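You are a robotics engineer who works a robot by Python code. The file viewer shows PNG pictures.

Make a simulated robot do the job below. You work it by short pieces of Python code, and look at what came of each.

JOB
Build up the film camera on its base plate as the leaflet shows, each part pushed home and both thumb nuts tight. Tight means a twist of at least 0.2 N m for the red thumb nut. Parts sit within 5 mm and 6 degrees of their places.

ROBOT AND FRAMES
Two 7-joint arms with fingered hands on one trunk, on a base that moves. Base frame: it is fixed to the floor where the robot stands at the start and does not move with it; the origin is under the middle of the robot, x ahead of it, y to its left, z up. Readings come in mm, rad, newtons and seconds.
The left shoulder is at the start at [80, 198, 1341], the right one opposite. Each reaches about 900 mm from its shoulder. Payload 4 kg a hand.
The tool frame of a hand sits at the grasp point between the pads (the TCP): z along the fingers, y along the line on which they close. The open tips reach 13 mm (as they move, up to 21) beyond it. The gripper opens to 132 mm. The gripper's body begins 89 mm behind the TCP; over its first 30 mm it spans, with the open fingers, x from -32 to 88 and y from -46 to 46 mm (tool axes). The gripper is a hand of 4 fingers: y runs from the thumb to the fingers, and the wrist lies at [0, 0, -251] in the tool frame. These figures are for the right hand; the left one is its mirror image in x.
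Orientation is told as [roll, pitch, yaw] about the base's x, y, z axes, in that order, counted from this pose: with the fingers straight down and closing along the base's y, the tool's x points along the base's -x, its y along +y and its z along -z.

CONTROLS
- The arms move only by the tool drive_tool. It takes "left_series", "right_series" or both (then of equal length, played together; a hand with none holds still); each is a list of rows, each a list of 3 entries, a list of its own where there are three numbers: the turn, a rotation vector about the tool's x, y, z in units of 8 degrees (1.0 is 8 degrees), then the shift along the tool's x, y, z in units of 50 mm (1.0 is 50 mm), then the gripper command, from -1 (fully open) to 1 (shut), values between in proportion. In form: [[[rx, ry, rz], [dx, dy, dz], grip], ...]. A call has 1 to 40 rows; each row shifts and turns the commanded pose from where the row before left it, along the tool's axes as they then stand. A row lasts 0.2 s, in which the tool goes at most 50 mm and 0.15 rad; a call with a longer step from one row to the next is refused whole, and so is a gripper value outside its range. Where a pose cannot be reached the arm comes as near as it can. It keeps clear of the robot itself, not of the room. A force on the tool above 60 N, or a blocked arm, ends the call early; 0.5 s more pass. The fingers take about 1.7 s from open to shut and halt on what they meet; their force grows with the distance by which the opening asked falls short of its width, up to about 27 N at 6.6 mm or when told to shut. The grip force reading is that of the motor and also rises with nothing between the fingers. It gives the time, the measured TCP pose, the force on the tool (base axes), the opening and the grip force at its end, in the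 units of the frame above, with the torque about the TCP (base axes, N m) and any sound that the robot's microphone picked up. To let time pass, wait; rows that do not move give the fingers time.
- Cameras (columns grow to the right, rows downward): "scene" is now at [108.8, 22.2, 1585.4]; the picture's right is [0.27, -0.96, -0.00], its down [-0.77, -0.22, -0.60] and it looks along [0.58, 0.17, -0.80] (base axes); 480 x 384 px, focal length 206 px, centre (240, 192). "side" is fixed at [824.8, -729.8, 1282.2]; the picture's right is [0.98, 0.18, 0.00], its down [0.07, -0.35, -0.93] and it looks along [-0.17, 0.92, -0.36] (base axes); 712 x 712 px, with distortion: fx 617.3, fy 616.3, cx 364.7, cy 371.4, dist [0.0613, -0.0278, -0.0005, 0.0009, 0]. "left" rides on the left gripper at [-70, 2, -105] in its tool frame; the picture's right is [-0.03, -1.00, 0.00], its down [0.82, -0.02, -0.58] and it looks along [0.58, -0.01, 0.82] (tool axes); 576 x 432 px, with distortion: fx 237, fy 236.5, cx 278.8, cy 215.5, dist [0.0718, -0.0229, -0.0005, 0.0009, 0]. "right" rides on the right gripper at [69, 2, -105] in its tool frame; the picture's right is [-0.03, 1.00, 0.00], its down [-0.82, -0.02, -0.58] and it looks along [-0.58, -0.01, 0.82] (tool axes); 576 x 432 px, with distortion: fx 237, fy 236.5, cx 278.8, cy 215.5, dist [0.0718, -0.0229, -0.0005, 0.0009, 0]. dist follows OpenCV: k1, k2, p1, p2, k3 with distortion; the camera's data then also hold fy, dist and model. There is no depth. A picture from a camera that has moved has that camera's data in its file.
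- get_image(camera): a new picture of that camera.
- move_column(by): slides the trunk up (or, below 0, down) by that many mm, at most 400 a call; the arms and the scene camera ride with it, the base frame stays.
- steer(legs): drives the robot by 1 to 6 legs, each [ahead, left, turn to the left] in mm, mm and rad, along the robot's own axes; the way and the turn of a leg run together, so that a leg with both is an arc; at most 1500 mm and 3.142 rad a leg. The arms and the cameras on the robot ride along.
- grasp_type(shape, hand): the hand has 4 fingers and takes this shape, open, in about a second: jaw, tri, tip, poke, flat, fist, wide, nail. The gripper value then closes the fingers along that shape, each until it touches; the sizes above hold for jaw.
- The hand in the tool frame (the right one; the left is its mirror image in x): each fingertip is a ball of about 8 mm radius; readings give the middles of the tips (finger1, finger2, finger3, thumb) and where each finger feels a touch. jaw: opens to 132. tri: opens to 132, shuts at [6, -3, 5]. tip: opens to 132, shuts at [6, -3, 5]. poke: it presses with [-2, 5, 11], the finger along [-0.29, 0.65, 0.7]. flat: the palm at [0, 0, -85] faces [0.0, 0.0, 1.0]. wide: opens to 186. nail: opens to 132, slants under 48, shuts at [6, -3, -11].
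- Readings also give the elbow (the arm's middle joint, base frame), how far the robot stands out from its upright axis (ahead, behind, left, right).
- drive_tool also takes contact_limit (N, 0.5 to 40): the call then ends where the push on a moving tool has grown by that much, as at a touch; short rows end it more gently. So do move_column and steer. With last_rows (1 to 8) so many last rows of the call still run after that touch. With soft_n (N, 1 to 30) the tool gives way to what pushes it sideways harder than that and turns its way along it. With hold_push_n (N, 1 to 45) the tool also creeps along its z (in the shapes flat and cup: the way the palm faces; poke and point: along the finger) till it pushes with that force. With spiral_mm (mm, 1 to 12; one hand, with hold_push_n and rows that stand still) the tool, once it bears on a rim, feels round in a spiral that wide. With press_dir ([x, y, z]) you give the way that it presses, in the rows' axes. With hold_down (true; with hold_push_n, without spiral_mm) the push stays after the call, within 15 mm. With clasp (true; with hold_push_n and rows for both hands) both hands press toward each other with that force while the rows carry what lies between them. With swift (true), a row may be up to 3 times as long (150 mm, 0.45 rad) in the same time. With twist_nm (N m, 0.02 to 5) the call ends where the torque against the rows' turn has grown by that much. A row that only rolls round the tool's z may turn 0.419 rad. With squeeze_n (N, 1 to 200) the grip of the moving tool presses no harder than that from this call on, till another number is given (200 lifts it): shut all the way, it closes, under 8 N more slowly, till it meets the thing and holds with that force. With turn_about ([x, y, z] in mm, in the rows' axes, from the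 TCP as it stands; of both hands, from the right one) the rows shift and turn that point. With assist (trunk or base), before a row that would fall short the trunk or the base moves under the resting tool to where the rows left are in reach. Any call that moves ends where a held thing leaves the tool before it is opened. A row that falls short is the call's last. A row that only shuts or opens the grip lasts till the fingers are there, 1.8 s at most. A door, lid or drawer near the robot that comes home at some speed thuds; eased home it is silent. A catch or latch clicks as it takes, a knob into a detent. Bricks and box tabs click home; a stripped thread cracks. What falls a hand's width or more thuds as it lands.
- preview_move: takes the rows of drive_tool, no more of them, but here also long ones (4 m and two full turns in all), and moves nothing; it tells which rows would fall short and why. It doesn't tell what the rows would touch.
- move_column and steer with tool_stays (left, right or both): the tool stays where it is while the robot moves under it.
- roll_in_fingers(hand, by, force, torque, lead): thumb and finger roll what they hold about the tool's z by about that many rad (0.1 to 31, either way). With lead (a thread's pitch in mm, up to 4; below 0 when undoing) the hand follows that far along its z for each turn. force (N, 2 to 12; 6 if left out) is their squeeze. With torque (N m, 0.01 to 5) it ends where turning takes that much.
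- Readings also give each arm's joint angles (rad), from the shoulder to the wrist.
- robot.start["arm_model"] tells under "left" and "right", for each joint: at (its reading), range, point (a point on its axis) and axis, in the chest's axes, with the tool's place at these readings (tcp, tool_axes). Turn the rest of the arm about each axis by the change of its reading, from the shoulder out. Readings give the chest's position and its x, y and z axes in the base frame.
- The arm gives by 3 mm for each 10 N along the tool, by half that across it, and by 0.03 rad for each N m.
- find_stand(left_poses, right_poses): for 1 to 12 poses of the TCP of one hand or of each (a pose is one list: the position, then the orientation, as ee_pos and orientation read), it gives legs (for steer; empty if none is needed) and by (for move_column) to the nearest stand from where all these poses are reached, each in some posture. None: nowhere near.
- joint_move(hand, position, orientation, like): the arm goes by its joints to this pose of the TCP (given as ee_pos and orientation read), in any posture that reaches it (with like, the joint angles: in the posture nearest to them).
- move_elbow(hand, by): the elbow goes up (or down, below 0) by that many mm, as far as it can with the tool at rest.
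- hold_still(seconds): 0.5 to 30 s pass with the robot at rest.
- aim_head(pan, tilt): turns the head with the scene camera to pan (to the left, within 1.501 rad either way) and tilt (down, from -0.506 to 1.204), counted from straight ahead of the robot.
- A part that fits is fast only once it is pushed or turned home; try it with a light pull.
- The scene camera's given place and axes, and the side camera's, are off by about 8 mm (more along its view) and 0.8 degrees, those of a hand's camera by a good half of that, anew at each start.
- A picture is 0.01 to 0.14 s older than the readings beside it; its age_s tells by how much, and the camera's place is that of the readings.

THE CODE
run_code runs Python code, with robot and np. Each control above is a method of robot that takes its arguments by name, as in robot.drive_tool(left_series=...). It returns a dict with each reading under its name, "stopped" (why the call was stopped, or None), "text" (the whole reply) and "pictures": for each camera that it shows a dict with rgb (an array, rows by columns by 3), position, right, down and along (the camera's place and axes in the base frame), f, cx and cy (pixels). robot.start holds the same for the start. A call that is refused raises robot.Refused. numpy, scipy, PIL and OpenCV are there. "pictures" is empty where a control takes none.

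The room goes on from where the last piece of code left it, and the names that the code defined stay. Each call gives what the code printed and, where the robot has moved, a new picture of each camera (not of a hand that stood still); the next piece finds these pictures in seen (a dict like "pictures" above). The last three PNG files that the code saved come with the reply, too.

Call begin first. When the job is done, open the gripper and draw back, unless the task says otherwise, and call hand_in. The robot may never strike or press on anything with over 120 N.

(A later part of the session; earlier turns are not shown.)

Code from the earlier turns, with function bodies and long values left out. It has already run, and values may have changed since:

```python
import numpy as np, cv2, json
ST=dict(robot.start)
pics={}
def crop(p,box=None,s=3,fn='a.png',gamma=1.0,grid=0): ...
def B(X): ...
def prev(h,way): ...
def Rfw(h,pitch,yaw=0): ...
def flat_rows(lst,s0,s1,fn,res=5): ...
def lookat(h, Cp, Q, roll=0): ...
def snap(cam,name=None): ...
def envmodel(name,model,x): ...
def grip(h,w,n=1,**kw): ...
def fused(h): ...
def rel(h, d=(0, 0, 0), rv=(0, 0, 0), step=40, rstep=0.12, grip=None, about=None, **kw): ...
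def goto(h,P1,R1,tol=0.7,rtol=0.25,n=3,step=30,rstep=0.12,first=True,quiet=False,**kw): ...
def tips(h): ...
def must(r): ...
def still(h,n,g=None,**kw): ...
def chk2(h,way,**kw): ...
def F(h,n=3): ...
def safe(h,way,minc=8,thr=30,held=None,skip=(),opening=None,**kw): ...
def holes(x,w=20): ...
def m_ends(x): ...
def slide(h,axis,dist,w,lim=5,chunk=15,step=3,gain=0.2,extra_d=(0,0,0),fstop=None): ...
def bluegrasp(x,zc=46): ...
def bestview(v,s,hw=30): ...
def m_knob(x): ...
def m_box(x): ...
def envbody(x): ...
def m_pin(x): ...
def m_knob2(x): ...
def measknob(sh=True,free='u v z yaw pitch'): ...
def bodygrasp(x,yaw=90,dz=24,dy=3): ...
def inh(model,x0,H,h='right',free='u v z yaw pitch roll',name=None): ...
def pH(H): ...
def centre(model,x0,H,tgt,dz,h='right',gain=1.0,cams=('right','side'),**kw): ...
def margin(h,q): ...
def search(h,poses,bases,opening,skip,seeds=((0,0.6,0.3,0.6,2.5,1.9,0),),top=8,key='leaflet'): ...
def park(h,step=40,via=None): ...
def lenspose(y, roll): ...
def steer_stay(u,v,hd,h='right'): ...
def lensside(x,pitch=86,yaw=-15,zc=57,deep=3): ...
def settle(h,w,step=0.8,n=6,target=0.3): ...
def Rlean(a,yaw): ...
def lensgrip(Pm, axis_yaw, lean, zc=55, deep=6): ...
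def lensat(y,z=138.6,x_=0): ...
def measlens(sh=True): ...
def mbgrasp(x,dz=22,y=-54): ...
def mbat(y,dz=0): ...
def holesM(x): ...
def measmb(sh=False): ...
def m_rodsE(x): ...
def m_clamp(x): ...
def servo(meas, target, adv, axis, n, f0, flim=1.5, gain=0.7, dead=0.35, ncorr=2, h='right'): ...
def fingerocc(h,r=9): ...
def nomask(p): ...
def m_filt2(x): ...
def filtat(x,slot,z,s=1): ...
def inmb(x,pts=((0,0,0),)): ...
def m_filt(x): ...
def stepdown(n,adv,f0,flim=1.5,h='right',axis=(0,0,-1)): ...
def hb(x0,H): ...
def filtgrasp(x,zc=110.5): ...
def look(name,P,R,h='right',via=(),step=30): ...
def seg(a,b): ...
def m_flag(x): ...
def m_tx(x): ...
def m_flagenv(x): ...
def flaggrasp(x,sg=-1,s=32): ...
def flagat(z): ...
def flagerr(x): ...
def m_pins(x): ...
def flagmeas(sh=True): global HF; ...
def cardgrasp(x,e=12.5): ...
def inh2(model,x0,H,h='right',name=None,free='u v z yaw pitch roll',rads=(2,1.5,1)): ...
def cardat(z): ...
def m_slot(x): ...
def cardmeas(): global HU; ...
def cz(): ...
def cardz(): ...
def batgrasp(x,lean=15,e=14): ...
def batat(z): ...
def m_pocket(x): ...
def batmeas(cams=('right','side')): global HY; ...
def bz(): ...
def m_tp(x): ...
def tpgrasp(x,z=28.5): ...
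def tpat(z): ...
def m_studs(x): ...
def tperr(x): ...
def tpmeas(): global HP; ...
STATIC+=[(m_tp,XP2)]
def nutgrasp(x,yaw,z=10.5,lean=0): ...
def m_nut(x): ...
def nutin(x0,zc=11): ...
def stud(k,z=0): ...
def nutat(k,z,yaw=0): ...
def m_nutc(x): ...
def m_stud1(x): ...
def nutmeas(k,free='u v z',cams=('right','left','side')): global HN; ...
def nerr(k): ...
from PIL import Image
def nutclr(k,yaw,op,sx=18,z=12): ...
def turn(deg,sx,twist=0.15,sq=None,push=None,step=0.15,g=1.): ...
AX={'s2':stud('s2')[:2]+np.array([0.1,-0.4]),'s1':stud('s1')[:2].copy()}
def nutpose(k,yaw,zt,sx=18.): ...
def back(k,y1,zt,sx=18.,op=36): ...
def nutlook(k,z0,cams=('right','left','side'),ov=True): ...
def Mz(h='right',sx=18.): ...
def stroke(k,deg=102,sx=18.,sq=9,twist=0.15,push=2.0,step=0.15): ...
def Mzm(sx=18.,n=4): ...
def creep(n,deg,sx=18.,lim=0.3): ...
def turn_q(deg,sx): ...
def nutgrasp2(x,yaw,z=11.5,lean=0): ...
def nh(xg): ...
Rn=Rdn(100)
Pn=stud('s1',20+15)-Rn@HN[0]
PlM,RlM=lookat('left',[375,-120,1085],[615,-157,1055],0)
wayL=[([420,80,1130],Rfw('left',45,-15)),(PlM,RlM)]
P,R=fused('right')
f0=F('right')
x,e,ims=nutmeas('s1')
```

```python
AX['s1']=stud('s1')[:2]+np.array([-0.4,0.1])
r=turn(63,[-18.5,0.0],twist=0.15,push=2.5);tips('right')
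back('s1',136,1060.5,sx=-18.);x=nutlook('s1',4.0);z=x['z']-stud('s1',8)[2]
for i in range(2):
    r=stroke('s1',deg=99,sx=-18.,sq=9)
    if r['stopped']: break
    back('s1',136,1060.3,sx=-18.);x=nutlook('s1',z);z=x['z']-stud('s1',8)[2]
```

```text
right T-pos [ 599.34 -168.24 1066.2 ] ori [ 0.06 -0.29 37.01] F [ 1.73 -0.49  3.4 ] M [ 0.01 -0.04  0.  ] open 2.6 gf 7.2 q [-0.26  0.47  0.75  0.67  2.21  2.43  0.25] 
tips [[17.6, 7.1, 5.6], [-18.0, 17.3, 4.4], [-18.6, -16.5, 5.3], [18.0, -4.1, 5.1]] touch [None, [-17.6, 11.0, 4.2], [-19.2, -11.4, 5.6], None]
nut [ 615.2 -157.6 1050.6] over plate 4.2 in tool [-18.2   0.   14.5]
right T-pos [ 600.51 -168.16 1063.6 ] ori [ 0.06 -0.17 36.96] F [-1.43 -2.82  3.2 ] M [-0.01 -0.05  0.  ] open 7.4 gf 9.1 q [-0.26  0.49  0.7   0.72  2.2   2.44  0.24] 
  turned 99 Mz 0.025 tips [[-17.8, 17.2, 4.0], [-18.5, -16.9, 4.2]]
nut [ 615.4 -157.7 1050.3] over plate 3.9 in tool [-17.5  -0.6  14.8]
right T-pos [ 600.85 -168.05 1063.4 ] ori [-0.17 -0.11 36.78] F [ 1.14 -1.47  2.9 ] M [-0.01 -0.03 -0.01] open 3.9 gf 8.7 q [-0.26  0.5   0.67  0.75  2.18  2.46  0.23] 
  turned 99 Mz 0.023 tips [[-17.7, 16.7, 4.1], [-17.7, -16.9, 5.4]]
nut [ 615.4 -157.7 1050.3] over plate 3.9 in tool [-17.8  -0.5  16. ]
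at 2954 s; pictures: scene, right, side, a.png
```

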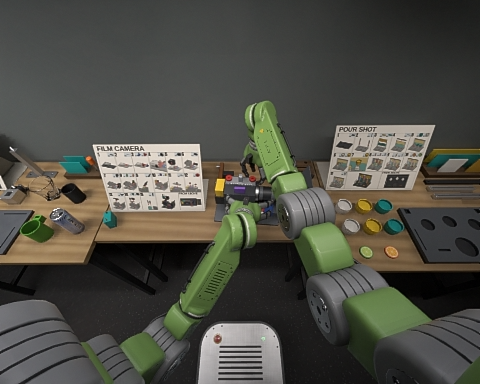

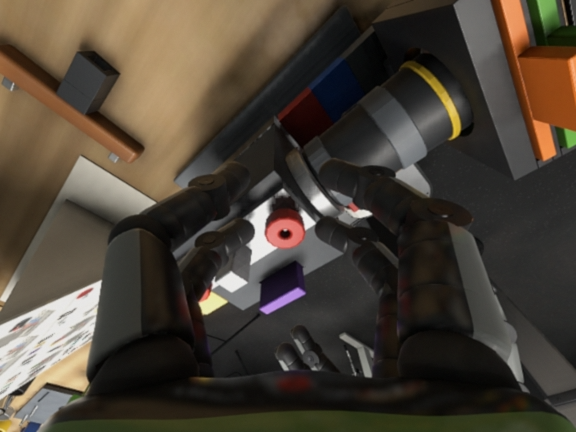

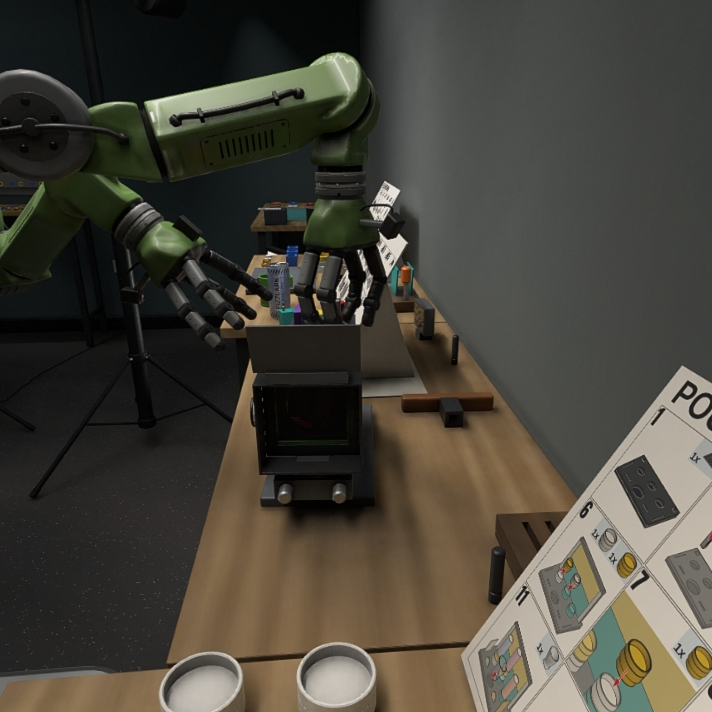

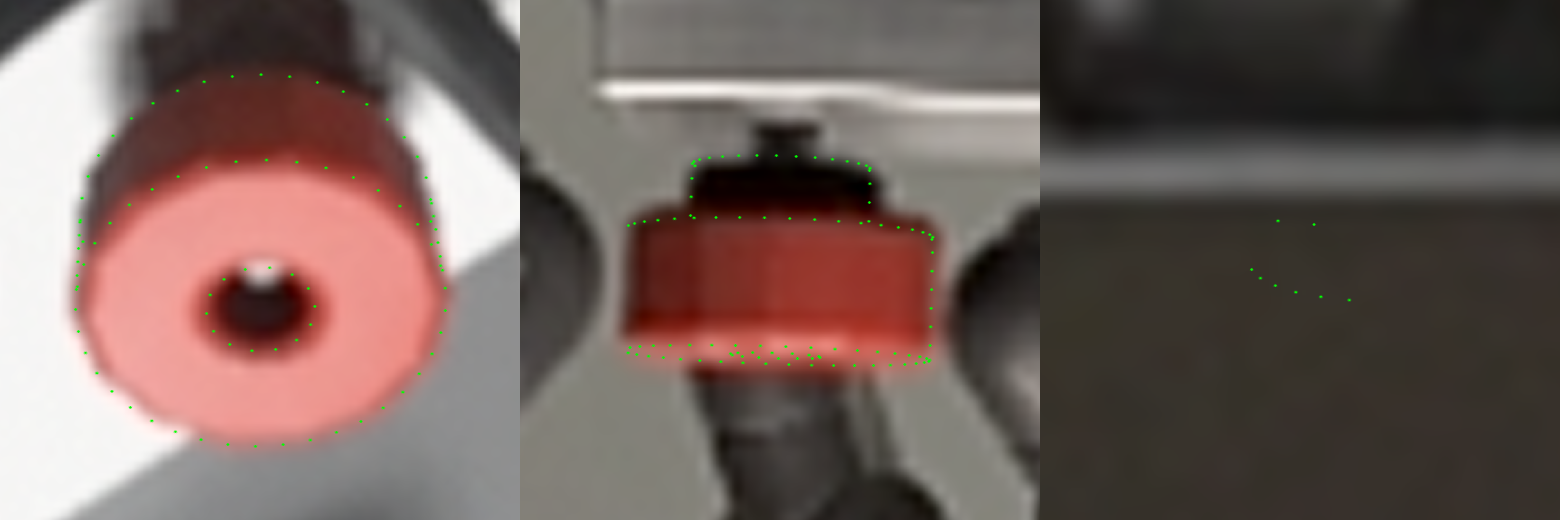

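```python
AX['s1']=np.array([615.2,-157.5])
for i in range(5):
    r=stroke('s1',deg=99,sx=-18.,sq=10,push=2.0 if i<2 else None)
    if r['stopped']: break
    back('s1',136,1059.8,sx=-18.);x=nutlook('s1',z,cams=('right','left'),ov=(i==4));z=x['z']-stud('s1',8)[2]
```

```text
right T-pos [ 599.26 -169.25 1064.4 ] ori [-0.17 -0.11 37.13] F [ 0.7  -1.55  1.9 ] M [ 0.03 -0.03  0.01] open 7.4 gf 10.4 q [-0.26  0.5   0.65  0.78  2.16  2.49  0.2 ] 
  turned 99 Mz 0.040 tips [[-18.0, 16.1, 4.5], [-17.6, -18.1, 4.6]]
nut [ 615.5 -157.9 1050.7] over plate 4.3 in tool [-16.6  -0.7  14.4]
right T-pos [ 599.74 -168.66 1062.9 ] ori [-0.17 -0.17 37.01] F [ 2.57 -0.11  1.4 ] M [ 0.01 -0.08 -0.05] open 5.7 gf 10.2 q [-0.26  0.51  0.62  0.8   2.16  2.5   0.2 ] 
  turned 99 Mz -0.021 tips [[-17.4, 16.8, 3.6], [-17.2, -18.0, 4.2]]
nut [ 615.9 -157.9 1050.4] over plate 4.0 in tool [-17.4  -0.3  14.2]
right T-pos [ 600.51 -170.34 1064.4 ] ori [-0.11  0.11 37.01] F [ 2.51 -0.3  -1.5 ] M [-0.04 -0.01  0.02] open 4.6 gf 10.0 q [-0.26  0.52  0.61  0.82  2.14  2.52  0.18] 
  turned 99 Mz 0.052 tips [[-18.1, 18.0, 5.1], [-18.3, -17.1, 5.0]]
nut [ 615.6 -157.8 1049.6] over plate 3.2 in tool [-17.9  -1.   14.7]
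right T-pos [ 600.43 -168.44 1065.2 ] ori [-0.11  0.17 36.55] F [-1.54 -2.47 -1.4 ] M [0.   0.01 0.02] open 3.8 gf 10.2 q [-0.26  0.53  0.59  0.81  2.15  2.5   0.2 ] 
  turned 99 Mz 0.039 tips [[-18.5, 17.7, 5.1], [-18.3, -16.8, 4.7]]
nut [ 615.5 -157.9 1049.5] over plate 3.1 in tool [-16.9  -0.5  15.9]
right T-pos [ 600.47 -168.66 1065.5 ] ori [-0.06  0.23 36.55] F [ 1.22 -2.64 -0.1 ] M [-0.01  0.   -0.02] open 6.7 gf 9.7 q [-0.26  0.53  0.58  0.83  2.14  2.52  0.19] 
  turned 99 Mz 0.031 tips [[-18.4, 17.8, 5.1], [-18.9, -16.8, 5.0]]
nut [ 615.6 -158.2 1049.5] over plate 3.1 in tool [-16.    0.1  15.1]
at 3026 s; pictures: scene, side, a.png
```

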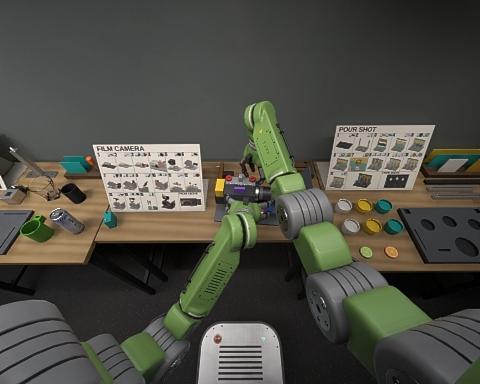

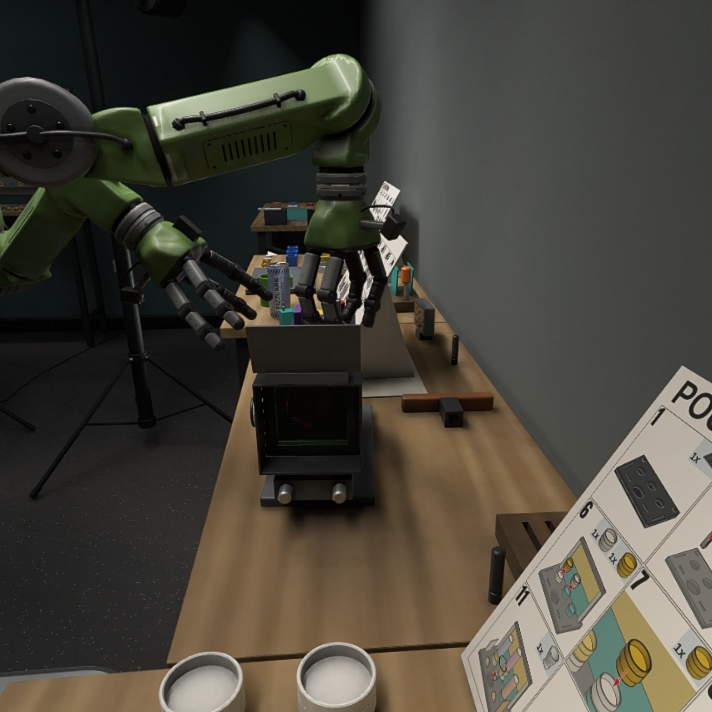

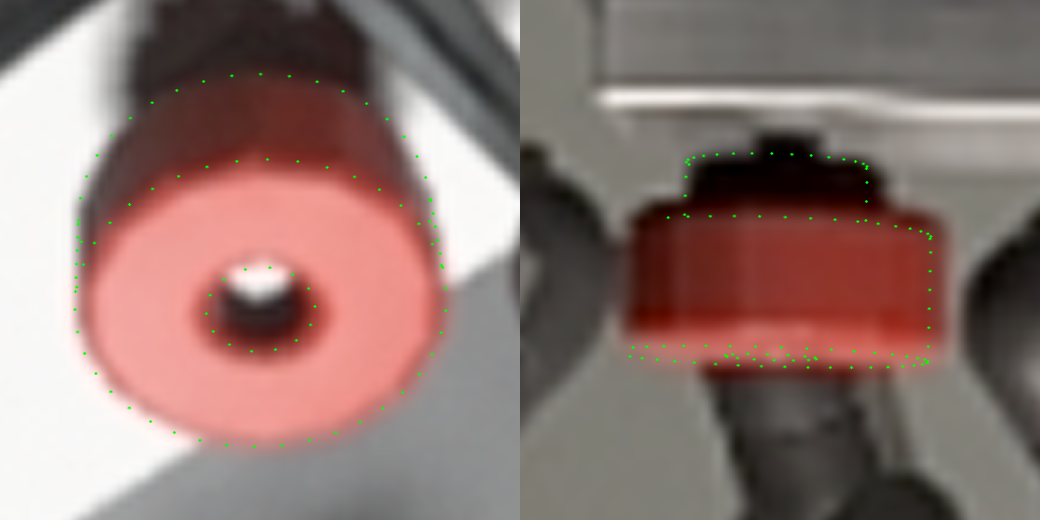

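```python
for i in range(7):
    r=stroke('s1',deg=99,sx=-18.,sq=13,push=None,twist=0.14)
    if r['stopped']: break
    back('s1',136,1059.3-0.15*i,sx=-18.);x=nutlook('s1',z,cams=('right','left'),ov=(i==6));z=x['z']-stud('s1',8)[2]
```

```text
right T-pos [ 600.58 -169.01 1063.7 ] ori [-0.    0.11 36.84] F [ 1.04 -2.17  0.1 ] M [ 0.02 -0.03 -0.03] open 3.8 gf 13.3 q [-0.26  0.52  0.6   0.81  2.15  2.5   0.2 ] 
  turned 99 Mz 0.013 tips [[-18.3, 17.4, 4.0], [-17.7, -17.0, 5.4]]
nut [ 615.6 -157.9 1049.3] over plate 2.9 in tool [-18.5  -0.3  16.9]
right T-pos [ 600.43 -169.17 1065.3 ] ori [-0.34  0.23 37.01] F [ 1.07 -0.62 -2.3 ] M [-0.01  0.   -0.01] open 4.3 gf 13.2 q [-0.26  0.53  0.58  0.83  2.14  2.52  0.18] 
  turned 99 Mz 0.010 tips [[-17.2, 18.9, 5.0], [-17.7, -16.4, 4.5]]
nut [ 615.6 -157.8 1048.7] over plate 2.3 in tool [-17.2   0.4  15.4]
right T-pos [ 600.99 -168.29 1065.5 ] ori [ 0.    0.23 36.84] F [-0.12 -2.25  0.  ] M [-0.04  0.01  0.02] open 4.1 gf 13.4 q [-0.26  0.53  0.58  0.83  2.13  2.52  0.18] 
  turned 99 Mz 0.051 tips [[-18.7, 16.8, 4.9], [-17.9, -16.9, 5.2]]
nut [ 615.4 -157.7 1048.3] over plate 1.8 in tool [-18.9  -1.3  16.6]
right T-pos [ 600.77 -169.79 1064.8 ] ori [-0.06  0.17 36.9 ] F [-3.2  -0.65 -3.3 ] M [-0.01  0.09  0.04] open 5.3 gf 12.9 q [-0.26  0.53  0.57  0.84  2.14  2.52  0.18] 
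  turned 99 Mz 0.015 tips [[-18.1, 17.6, 3.9], [-17.9, -17.1, 3.8]]
nut [ 615.6 -158.  1048.3] over plate 1.9 in tool [-17.4  -0.9  15.6]
right T-pos [ 600.23 -168.39 1062.9 ] ori [-0.29 -0.11 36.55] F [ 0.88 -1.29 -2.8 ] M [-0.06  0.01  0.01] open 3.2 gf 13.0 q [-0.26  0.53  0.56  0.86  2.13  2.53  0.18] 
  turned 99 Mz 0.038 tips [[-18.4, 17.1, 5.8], [-18.0, -16.6, 5.8]]
nut [ 615.5 -157.9 1048.1] over plate 1.7 in tool [-17.5   0.1  16. ]
right T-pos [ 601.26 -170.97 1064.  ] ori [-0.29  0.23 37.07] F [-0.21 -1.09  0.5 ] M [-0.01  0.03  0.02] open 6.4 gf 13.6 q [-0.26  0.55  0.54  0.86  2.12  2.53  0.17] 
  turned 99 Mz 0.033 tips [[-17.0, 18.1, 5.1], [-18.0, -15.5, 5.7]]
nut [ 615.3 -157.7 1047.6] over plate 1.2 in tool [-17.   -1.2  16.9]
right T-pos [ 600.88 -168.68 1063.2 ] ori [-0.29  0.06 36.38] F [-0.49 -0.27 -0.1 ] M [-0.03  0.03  0.01] open 3.4 gf 12.8 q [-0.26  0.54  0.53  0.87  2.13  2.52  0.19] 
  turned 99 Mz 0.009 tips [[-18.2, 15.6, 4.7], [-18.5, -18.2, 5.4]]
nut [ 615.3 -157.6 1047.2] over plate 0.8 in tool [-18.2  -1.5  16.5]
at 3123 s; pictures: scene, side, a.png
```

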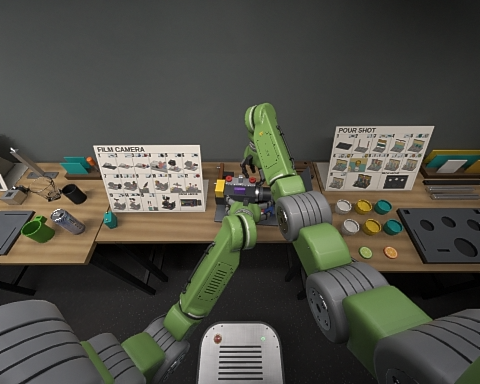

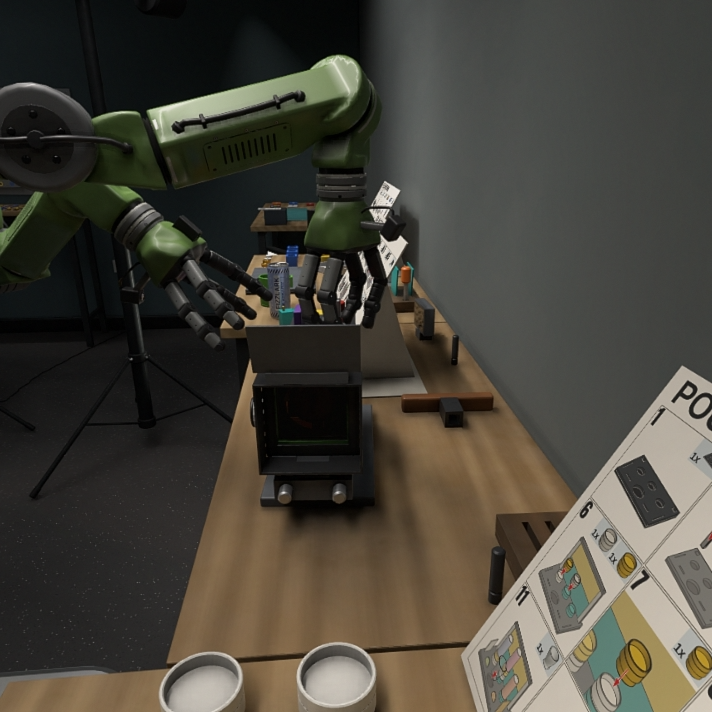

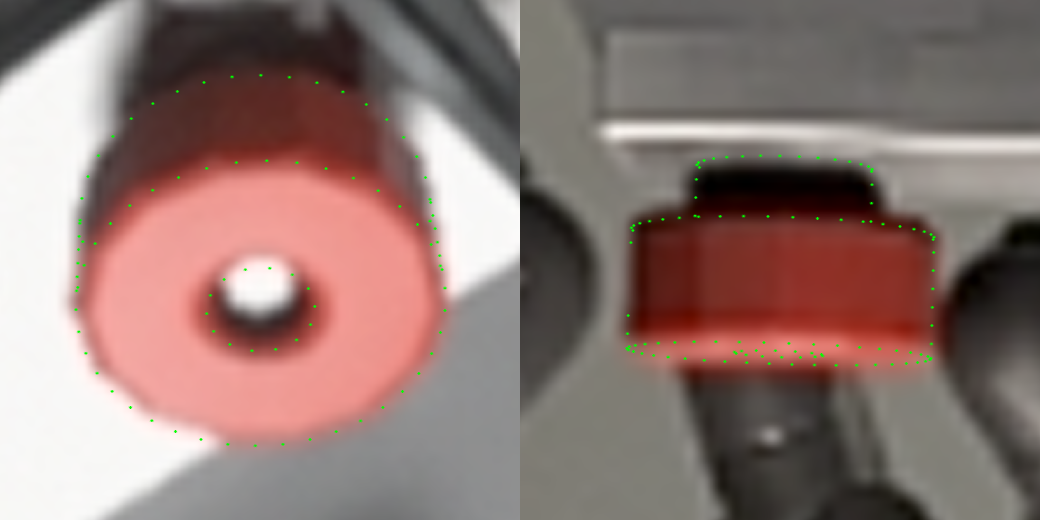

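```python
for i in range(6):
    r=stroke('s1',deg=99,sx=-18.,sq=18,push=None,twist=0.13,step=0.08)
    if r['stopped'] or Mz(sx=-18.)>0.1: break
    back('s1',136,1058.1,sx=-18.);x=nutlook('s1',z,cams=('right','left'),ov=False);z=x['z']-stud('s1',8)[2]
print(Mzm(-18.))
```

```text
right T-pos [ 600.28 -169.34 1063.9 ] ori [ 0.    0.17 37.13] F [-0.4  -1.03 -0.9 ] M [0.01 0.02 0.05] open 3.9 gf 18.3 q [-0.26  0.55  0.52  0.88  2.13  2.53  0.17] 
  turned 99 Mz 0.060 tips [[-17.8, 15.5, 3.5], [-18.6, -17.5, 4.2]]
nut [ 615.4 -158.  1047.3] over plate 0.9 in tool [-17.    0.2  16.1]
right T-pos [ 601.26 -168.79 1064.3 ] ori [-0.06  0.17 37.13] F [ 2.25 -2.31 -0.6 ] M [-0.02 -0.03  0.08] open 7.0 gf 18.0 q [-0.26  0.55  0.51  0.89  2.12  2.54  0.17] 
  turned 99 Mz 0.138 tips [[-17.1, 16.0, 4.3], [-18.0, -16.3, 5.1]]
(np.float64(0.17630797528468992), array([ 3.63, -2.57, -0.27]))
at 3155 s; pictures: scene, right, side
```

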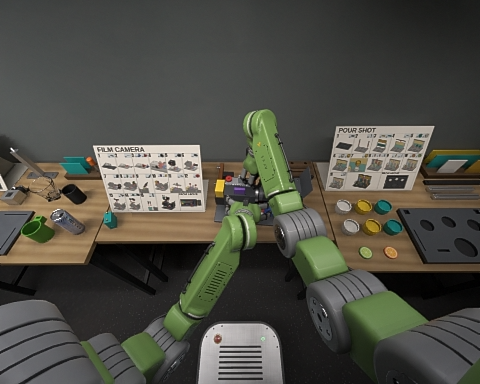

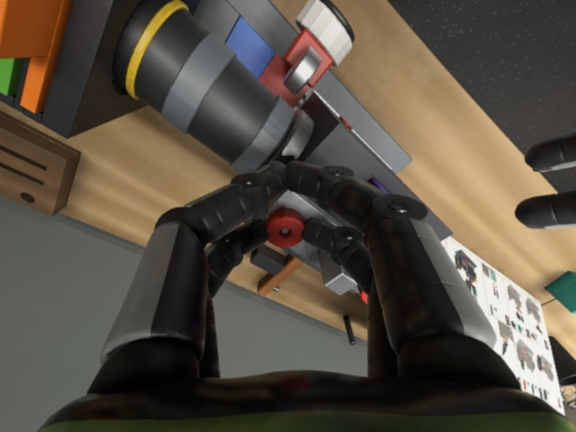

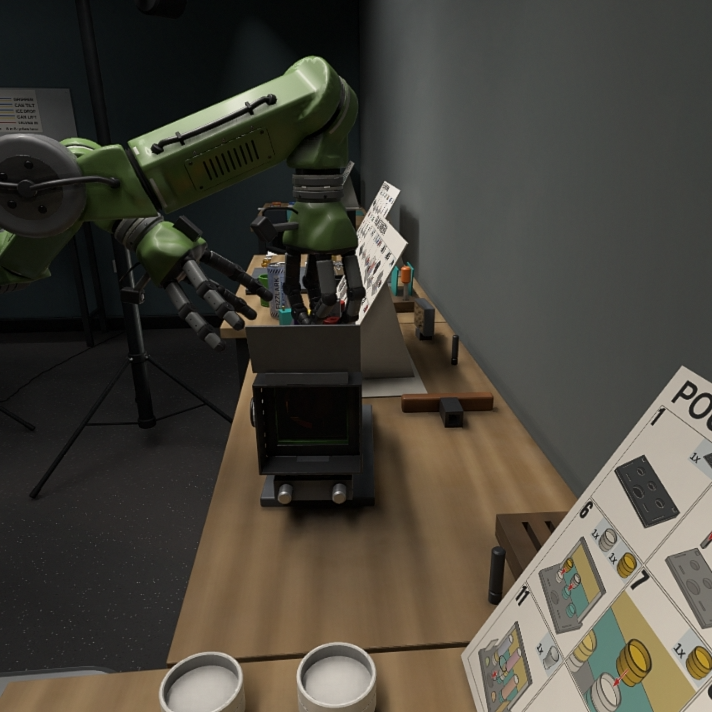

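```python
back('s1',134,1057.9,sx=-18.);m0,fz=Mzm(-18.,6);print('baseline',m0,fz)
must(grip('right',None,2,squeeze_n=25,quiet=True));print(Mzm(-18.));tips('right')
ST.pop('heard',None);creep(15,6.3,sx=-18.,lim=0.295)
```

```text
baseline 0.0024901438914607743 [0.36 0.23 0.08]
(np.float64(-0.02906608215913459), array([ 0.02,  0.25, -2.87]))
tips [[18.2, 4.1, 4.1], [-17.7, 16.0, 5.3], [-18.3, -16.1, 5.3], [17.0, -4.9, 3.5]] touch [None, [-18.4, 12.4, 5.0], [-19.0, -11.9, 5.3], None]
yaw 127.9 Mz 0.167 F [-0.5  1.5 -3.1] gf 24.6 [[-17.7, 16.0, 5.3], [-18.3, -16.1, 5.3]]  
yaw 121.7 Mz 0.163 F [-0.8  0.4 -0.9] gf 25.3 [[-17.7, 16.0, 5.3], [-18.3, -16.1, 5.3]]  
yaw 115.5 Mz 0.203 F [-1.7 -1.3 -0.9] gf 24.8 [[-17.7, 16.0, 5.3], [-18.3, -16.1, 5.3]]  
yaw 109.0 Mz 0.213 F [ 1.5  1.  -1. ] gf 25.6 [[-18.3, 16.1, 4.3], [-18.3, -16.1, 5.3]]  
yaw 103.0 Mz 0.233 F [-1.9  1.3 -1.2] gf 25.1 [[-18.3, 16.1, 4.3], [-18.3, -16.1, 5.3]]  
yaw 96.7 Mz 0.262 F [-1.3 -0.8 -2.8] gf 24.7 [[-17.5, 16.0, 5.1], [-18.3, -16.1, 5.3]]  
yaw 90.4 Mz 0.234 F [ 0.7 -0.3 -0.9] gf 25.5 [[-18.0, 16.5, 3.9], [-18.3, -16.1, 5.3]]  
yaw 84.1 Mz 0.280 F [-1.2 -0.3 -2.7] gf 24.9 [[-17.5, 16.7, 5.1], [-18.3, -16.1, 5.3]]  
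yaw 77.8 Mz 0.314 F [ 0.1  0.3 -1.4] gf 24.8 [[-18.3, 16.9, 3.3], [-18.3, -16.1, 5.3]]
at 3207 s; pictures: scene, right, side
```

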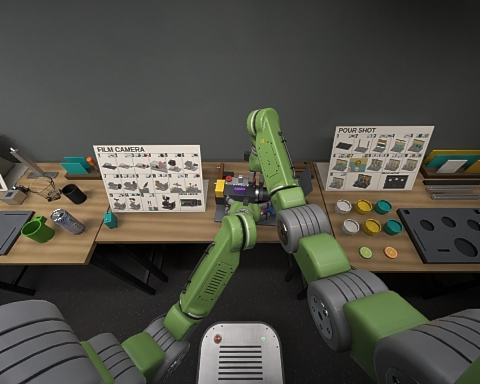

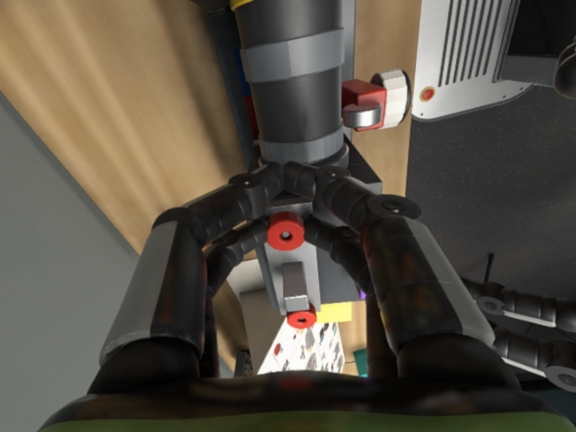

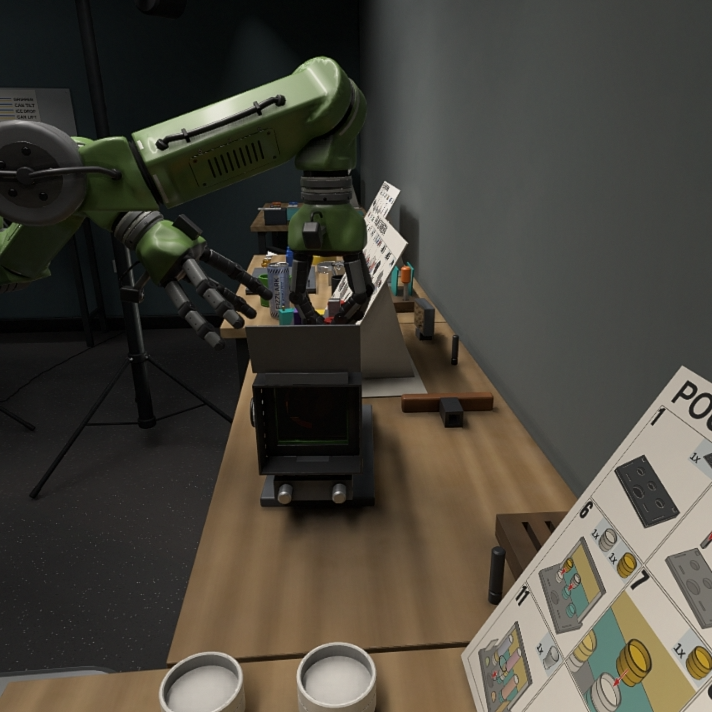

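```python
print(Mzm(-18.,5),ST.get('heard'))
must(grip('right',38,2,quiet=True));still('right',2,quiet=True)
XN2F=nutlook('s1',0,cams=('right','left'));envmodel('nut2',m_nutc,XN2F);STATIC.append((m_nutc,XN2F))
must(rel('right',[0,0,45],step=12))
P2,R2=nutpose('s2',110,1058.0)
prev('right',[(P2+[0,0,45],R2),(P2,R2),nutpose('s2',70,1058.)])
chk2('right',[(P2+[0,0,45],R2),(P2,R2),nutpose('s2',70,1058.)],thr=30)[:2]
```

```text
(np.float64(0.29742939085961445), array([ 0.45, -0.38, -1.16])) None
nut [ 615.2 -157.3 1045.7] over plate -0.7 in tool [-19.2   0.4  16.9]
right T-pos [ 611.61 -177.36 1105.3 ] ori [-0.06 -0.29 77.29] F [ 0.6  -0.07 -0.5 ] M [-0.02 -0.01 -0.01] open 37.2 gf 0.1 q [-0.24  0.57  0.72  0.7   2.08  2.6  -0.61] 
every row is in reach
right fingertips at the last pose, as now bent (base frame): [[591.0, 109.0, 1060.0], [592.0, 145.0, 1060.0], [646.0, 141.0, 1060.0], [643.0, 105.0, 1060.0]]
check right IKfail [] near {'topplate': (5, 2, 'finger'), 'hand_left': (-21, 1, 'arm'), 'body': (11, 2, 'finger'), 'card': (8, 1, 'finger'), 'nut1': (4, 1, 'finger'), 'battery': (13, 1, 'finger')} q_end [-0.43  1.    0.16  0.59  2.38  2.17  0.02]
at 3216 s; pictures: scene, right, side, a.png
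```

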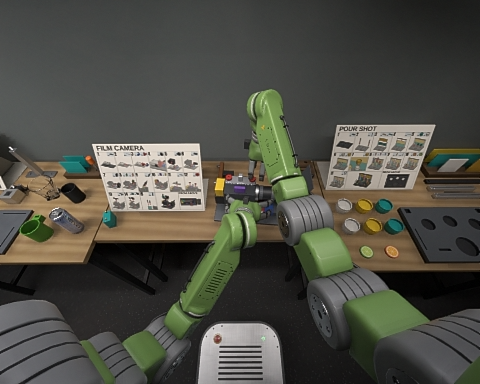

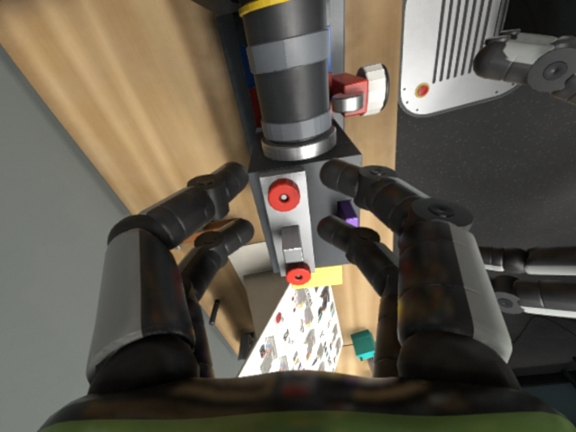

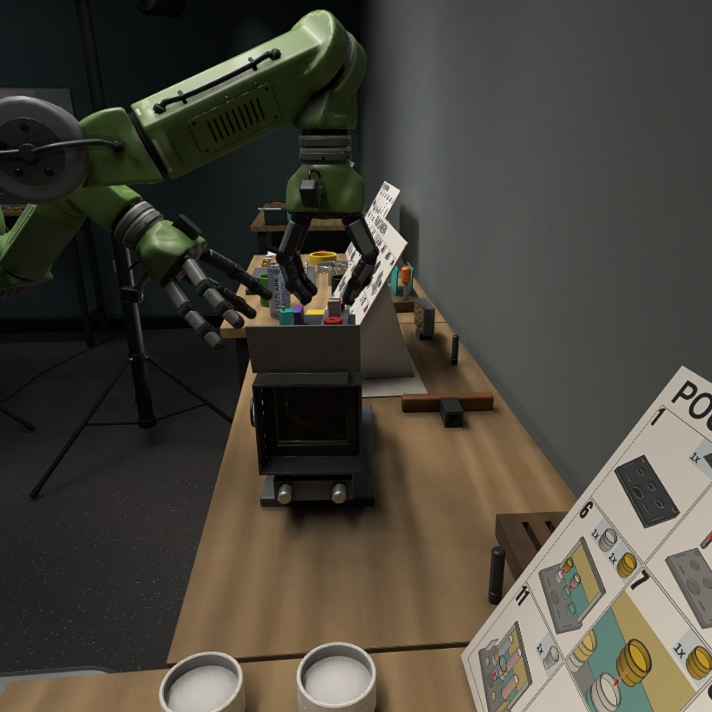

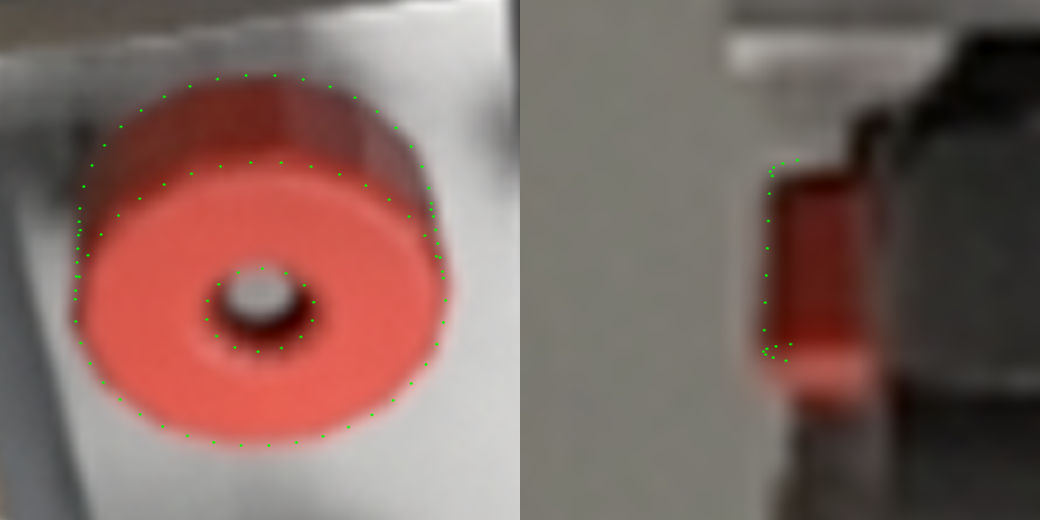

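```python
snap('left','TPside')
park('left',via=[([420,80,1130],Rfw('left',45,-15))])
steer_stay(-20,-10,0)
safe('right',[(P2+[0,0,50],R2)],step=20)
safe('right',[(P2+[0,0,15],R2)],step=10,minc=2,quiet=True)
goto('right',P2+[0,0,8],R2,step=4,contact_limit=4)
x=nutlook('s2',0,cams=('right','side'))
```

```text
check left IKfail [] near {} q_end [ 0.46 -0.44  0.93  2.11  2.14  2.67  0.34]
base check {('right', 'body'): 34, ('right', 'card'): 28, ('right', 'topplate'): 16, ('right', 'nut2'): 32, ('right', 'nut1'): 31}
None (array([-23.43, -11.41,   0.  ]), np.float64(0.0)) [ 611.8  -178.14 1106.3 ]
check right IKfail [] near {'topplate': (22, 0, 'finger')} q_end [-0.28  0.69  0.65  0.57  2.2   2.45 -1.01]
right T-pos [ 616.31  -51.2  1115.5 ] ori [ -0.17   0.4  110.07] F [-0.1   0.76 -1.2 ] M [ 0.02 -0.01  0.  ] open 37.2 gf 0.0 q [-0.28  0.68  0.68  0.56  2.17  2.47 -1.03] 
check right IKfail [] near {'topplate': (19, 0, 'finger'), 'body': (18, 0, 'finger'), 'card': (17, 0, 'finger'), 'nut1': (9, 0, 'finger'), 'battery': (28, 0, 'finger')} q_end [-0.28  0.68  0.56  0.61  2.26  2.36 -0.95]
right at [ 616.03  -51.61 1070.46] err [0.24 0.32 0.54] [0.32 0.02 0.27] F [ 0.89  0.58 -0.3 ] q [-0.28  0.67  0.56  0.62  2.27  2.34 -0.94] chestz 1428.8
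nut [ 622.6  -68.2 1046.9] over plate 0.2 in tool [17.7 -0.6 23.7]
at 3231 s; pictures: scene, right, left, side, a.png
```

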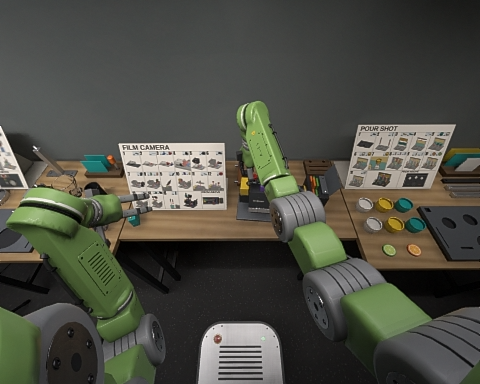

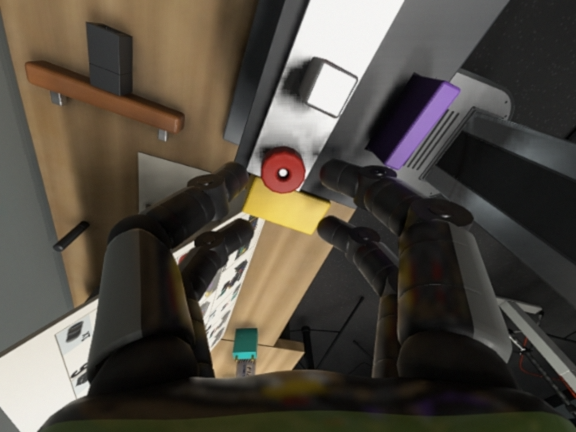

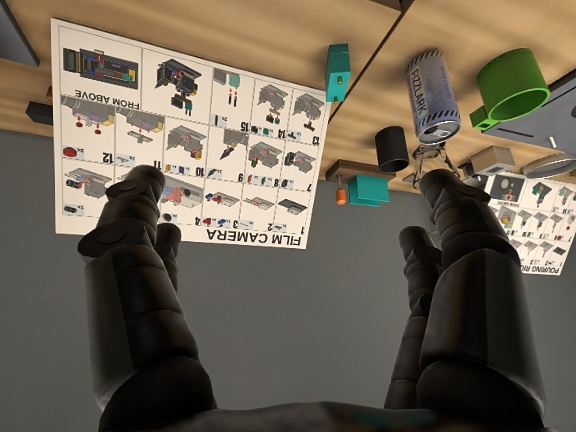

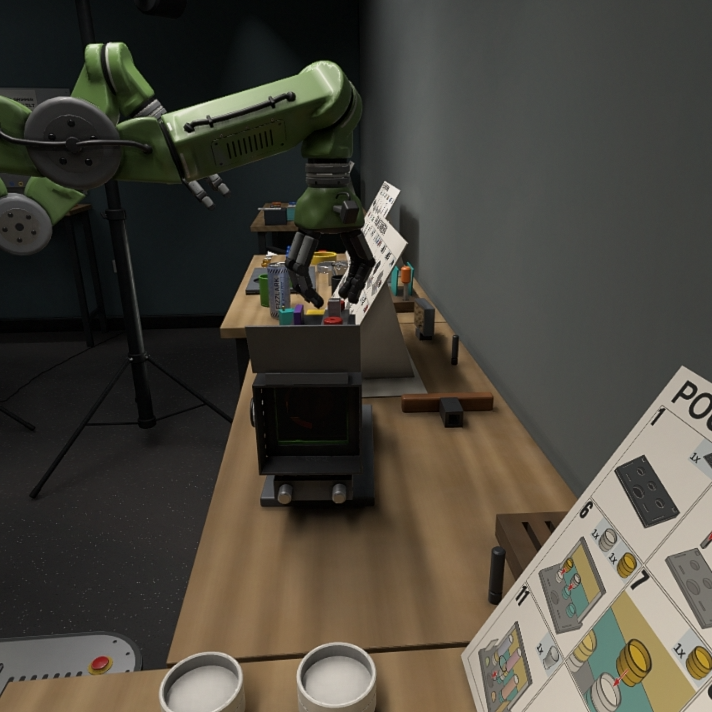

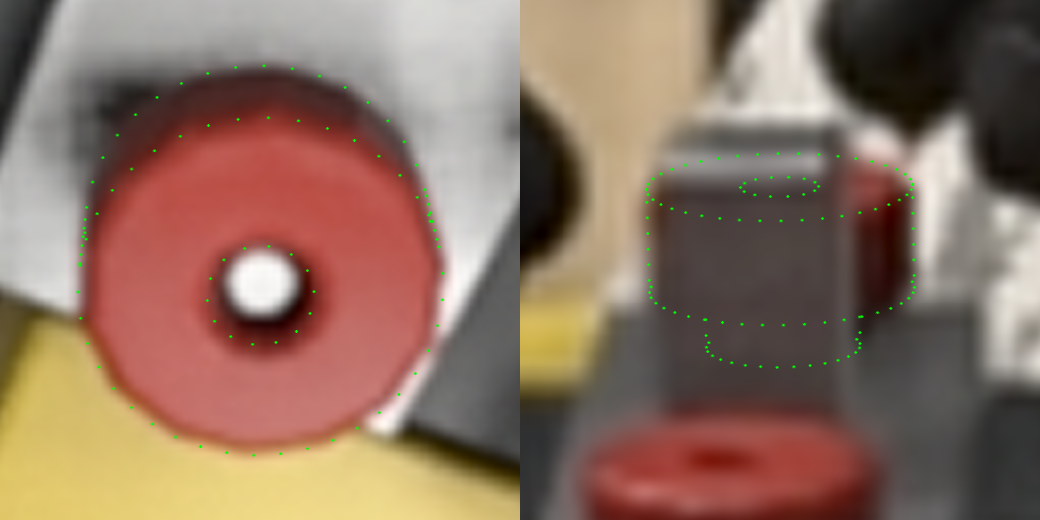

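```python
goto('right',P2,R2,step=3,contact_limit=4,tol=0.6);m0,fz=Mzm(18.,5);print('baseline',m0,fz)
must(grip('right',None,2,squeeze_n=25,quiet=True));print(Mzm(18.));tips('right')
creep(8,3,sx=18.,lim=0.28);print(Mzm(18.,5),ST.get('heard'))
```

```text
right at [ 616.45  -51.13 1063.68] err [-0.19 -0.16 -0.68] [ 0.29  0.09 -0.07] F [ 0.12 -0.66  0.6 ] q [-0.28  0.67  0.54  0.63  2.28  2.32 -0.92] chestz 1428.8
baseline 0.002348064640909817 [-0.25 -0.01 -0.18]
(np.float64(-0.07904105538092512), array([ 1.11, -3.23, -0.07]))
tips [[17.7, 17.4, 5.3], [-18.0, 5.3, 3.9], [-17.8, -3.0, 3.7], [18.7, -16.6, 3.6]] touch [[17.6, 12.0, 5.3], None, None, [17.6, -11.9, 4.4]]
yaw 106.7 Mz -0.092 F [ 0.1 -2.4 -0.1] gf 25.4 [[17.7, 17.4, 5.3], [17.6, -16.1, 3.8]]  
yaw 103.6 Mz -0.010 F [ 0.8 -2.5 -0.1] gf 25.6 [[17.7, 17.4, 5.3], [17.6, -16.1, 3.8]]  
yaw 101.0 Mz 0.028 F [ 0.9 -1.  -0.1] gf 25.0 [[17.7, 17.4, 5.3], [18.3, -16.1, 3.7]]  
yaw 98.0 Mz 0.040 F [1.6 0.6 0.1] gf 24.9 [[18.4, 15.9, 4.5], [18.0, -15.5, 3.8]]  
yaw 95.2 Mz 0.053 F [ 2.7  0.3 -0.2] gf 24.9 [[18.4, 15.9, 4.5], [18.2, -16.7, 3.8]]  
yaw 92.4 Mz 0.127 F [ 1.5  1.1 -0. ] gf 25.4 [[18.4, 15.9, 4.5], [18.2, -15.6, 4.0]]  
yaw 89.2 Mz 0.156 F [ 2.5  0.3 -0.1] gf 24.8 [[18.4, 15.9, 4.5], [18.2, -15.6, 4.0]]  
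yaw 86.2 Mz 0.203 F [ 1.2  0.1 -0.2] gf 25.0 [[18.4, 15.9, 4.5], [18.2, -15.6, 4.0]]  
(np.float64(0.21249029539270675), array([1.32, 0.18, 0.32])) None
at 3271 s; pictures: scene, right, side
```

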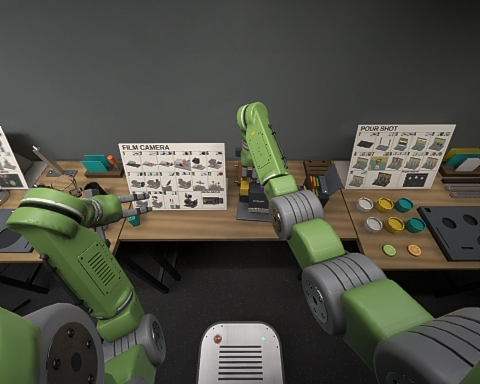

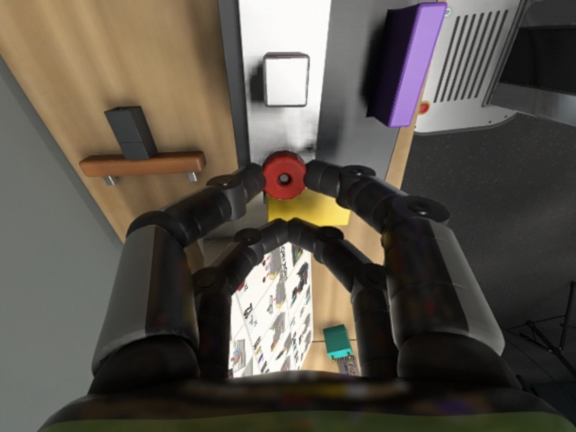

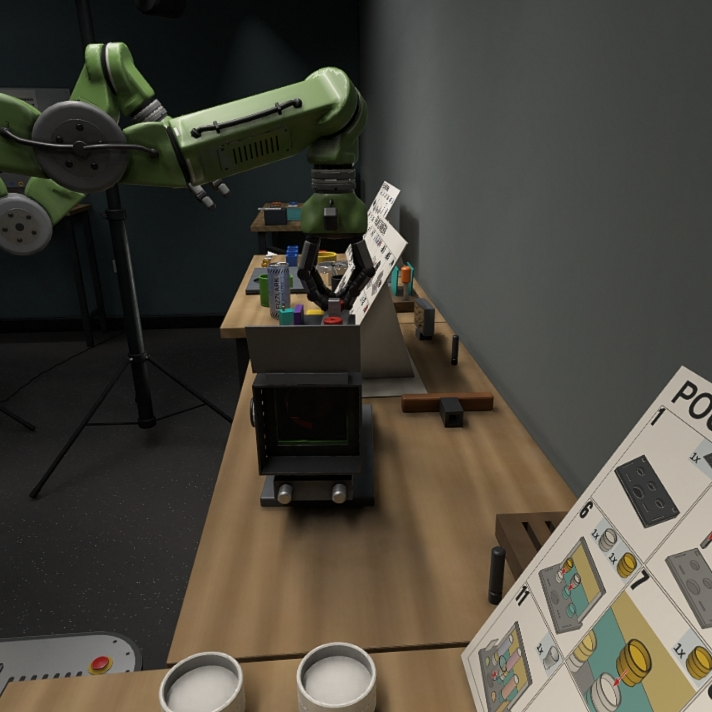

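```python
creep(7,3,sx=18.,lim=0.285);print(Mzm(18.,5),ST.get('heard'))
```

```text
yaw 83.3 Mz 0.213 F [ 0.8  1.4 -0.6] gf 25.4 [[18.4, 15.9, 4.5], [18.7, -16.6, 4.5]]  
yaw 80.3 Mz 0.283 F [ 0.1  0.2 -0.3] gf 25.2 [[18.4, 15.9, 4.5], [18.1, -16.0, 4.3]]  
yaw 77.4 Mz 0.296 F [ 1.9  0.4 -0.1] gf 25.1 [[18.4, 15.9, 4.5], [18.1, -16.0, 4.3]]  
(np.float64(0.306632769103583), array([ 1.25, -0.36,  0.02])) None
at 3286 s; pictures: scene, right, side
```

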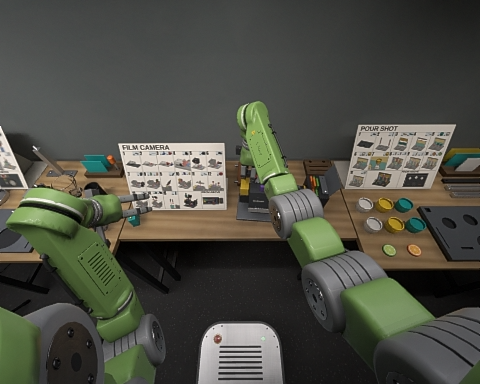

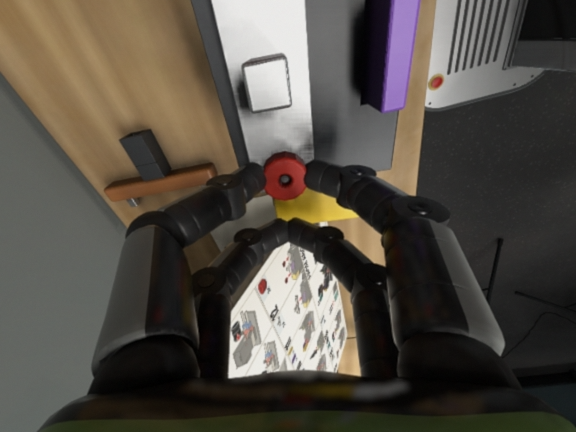

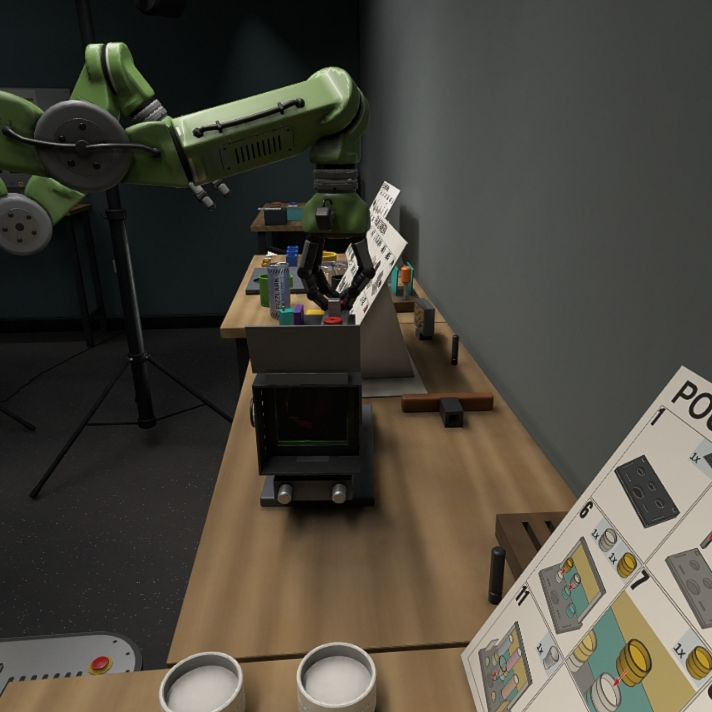

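```python
must(grip('right',38,2,quiet=True));must(rel('right',[0,0,55],step=12))
flat_rows([('row3_2',465,290)],-55,-145,'a.png',res=8)
flat_rows([('row3_1',300,150),('row3_0',160,50)],-55,-145,'b.png',res=6)
ims_=[crop(pics[k],None,1,None) for k in ('HD0','HD1','BT0','BT1','BT2','N2a')]
Image.fromarray(np.vstack([np.hstack(ims_[:3]),np.hstack(ims_[3:])])).save('c.png')
```

```text
right T-pos [ 625.67  -50.86 1119.7 ] ori [-0.11  0.   76.89] F [-0.71 -1.04  0.6 ] M [-0.01  0.02  0.01] open 38.3 gf 0.1 q [-0.28  0.78  0.52  0.65  2.15  2.51 -0.49]
at 3289 s; pictures: scene, right, side, a.png, b.png, c.png
```

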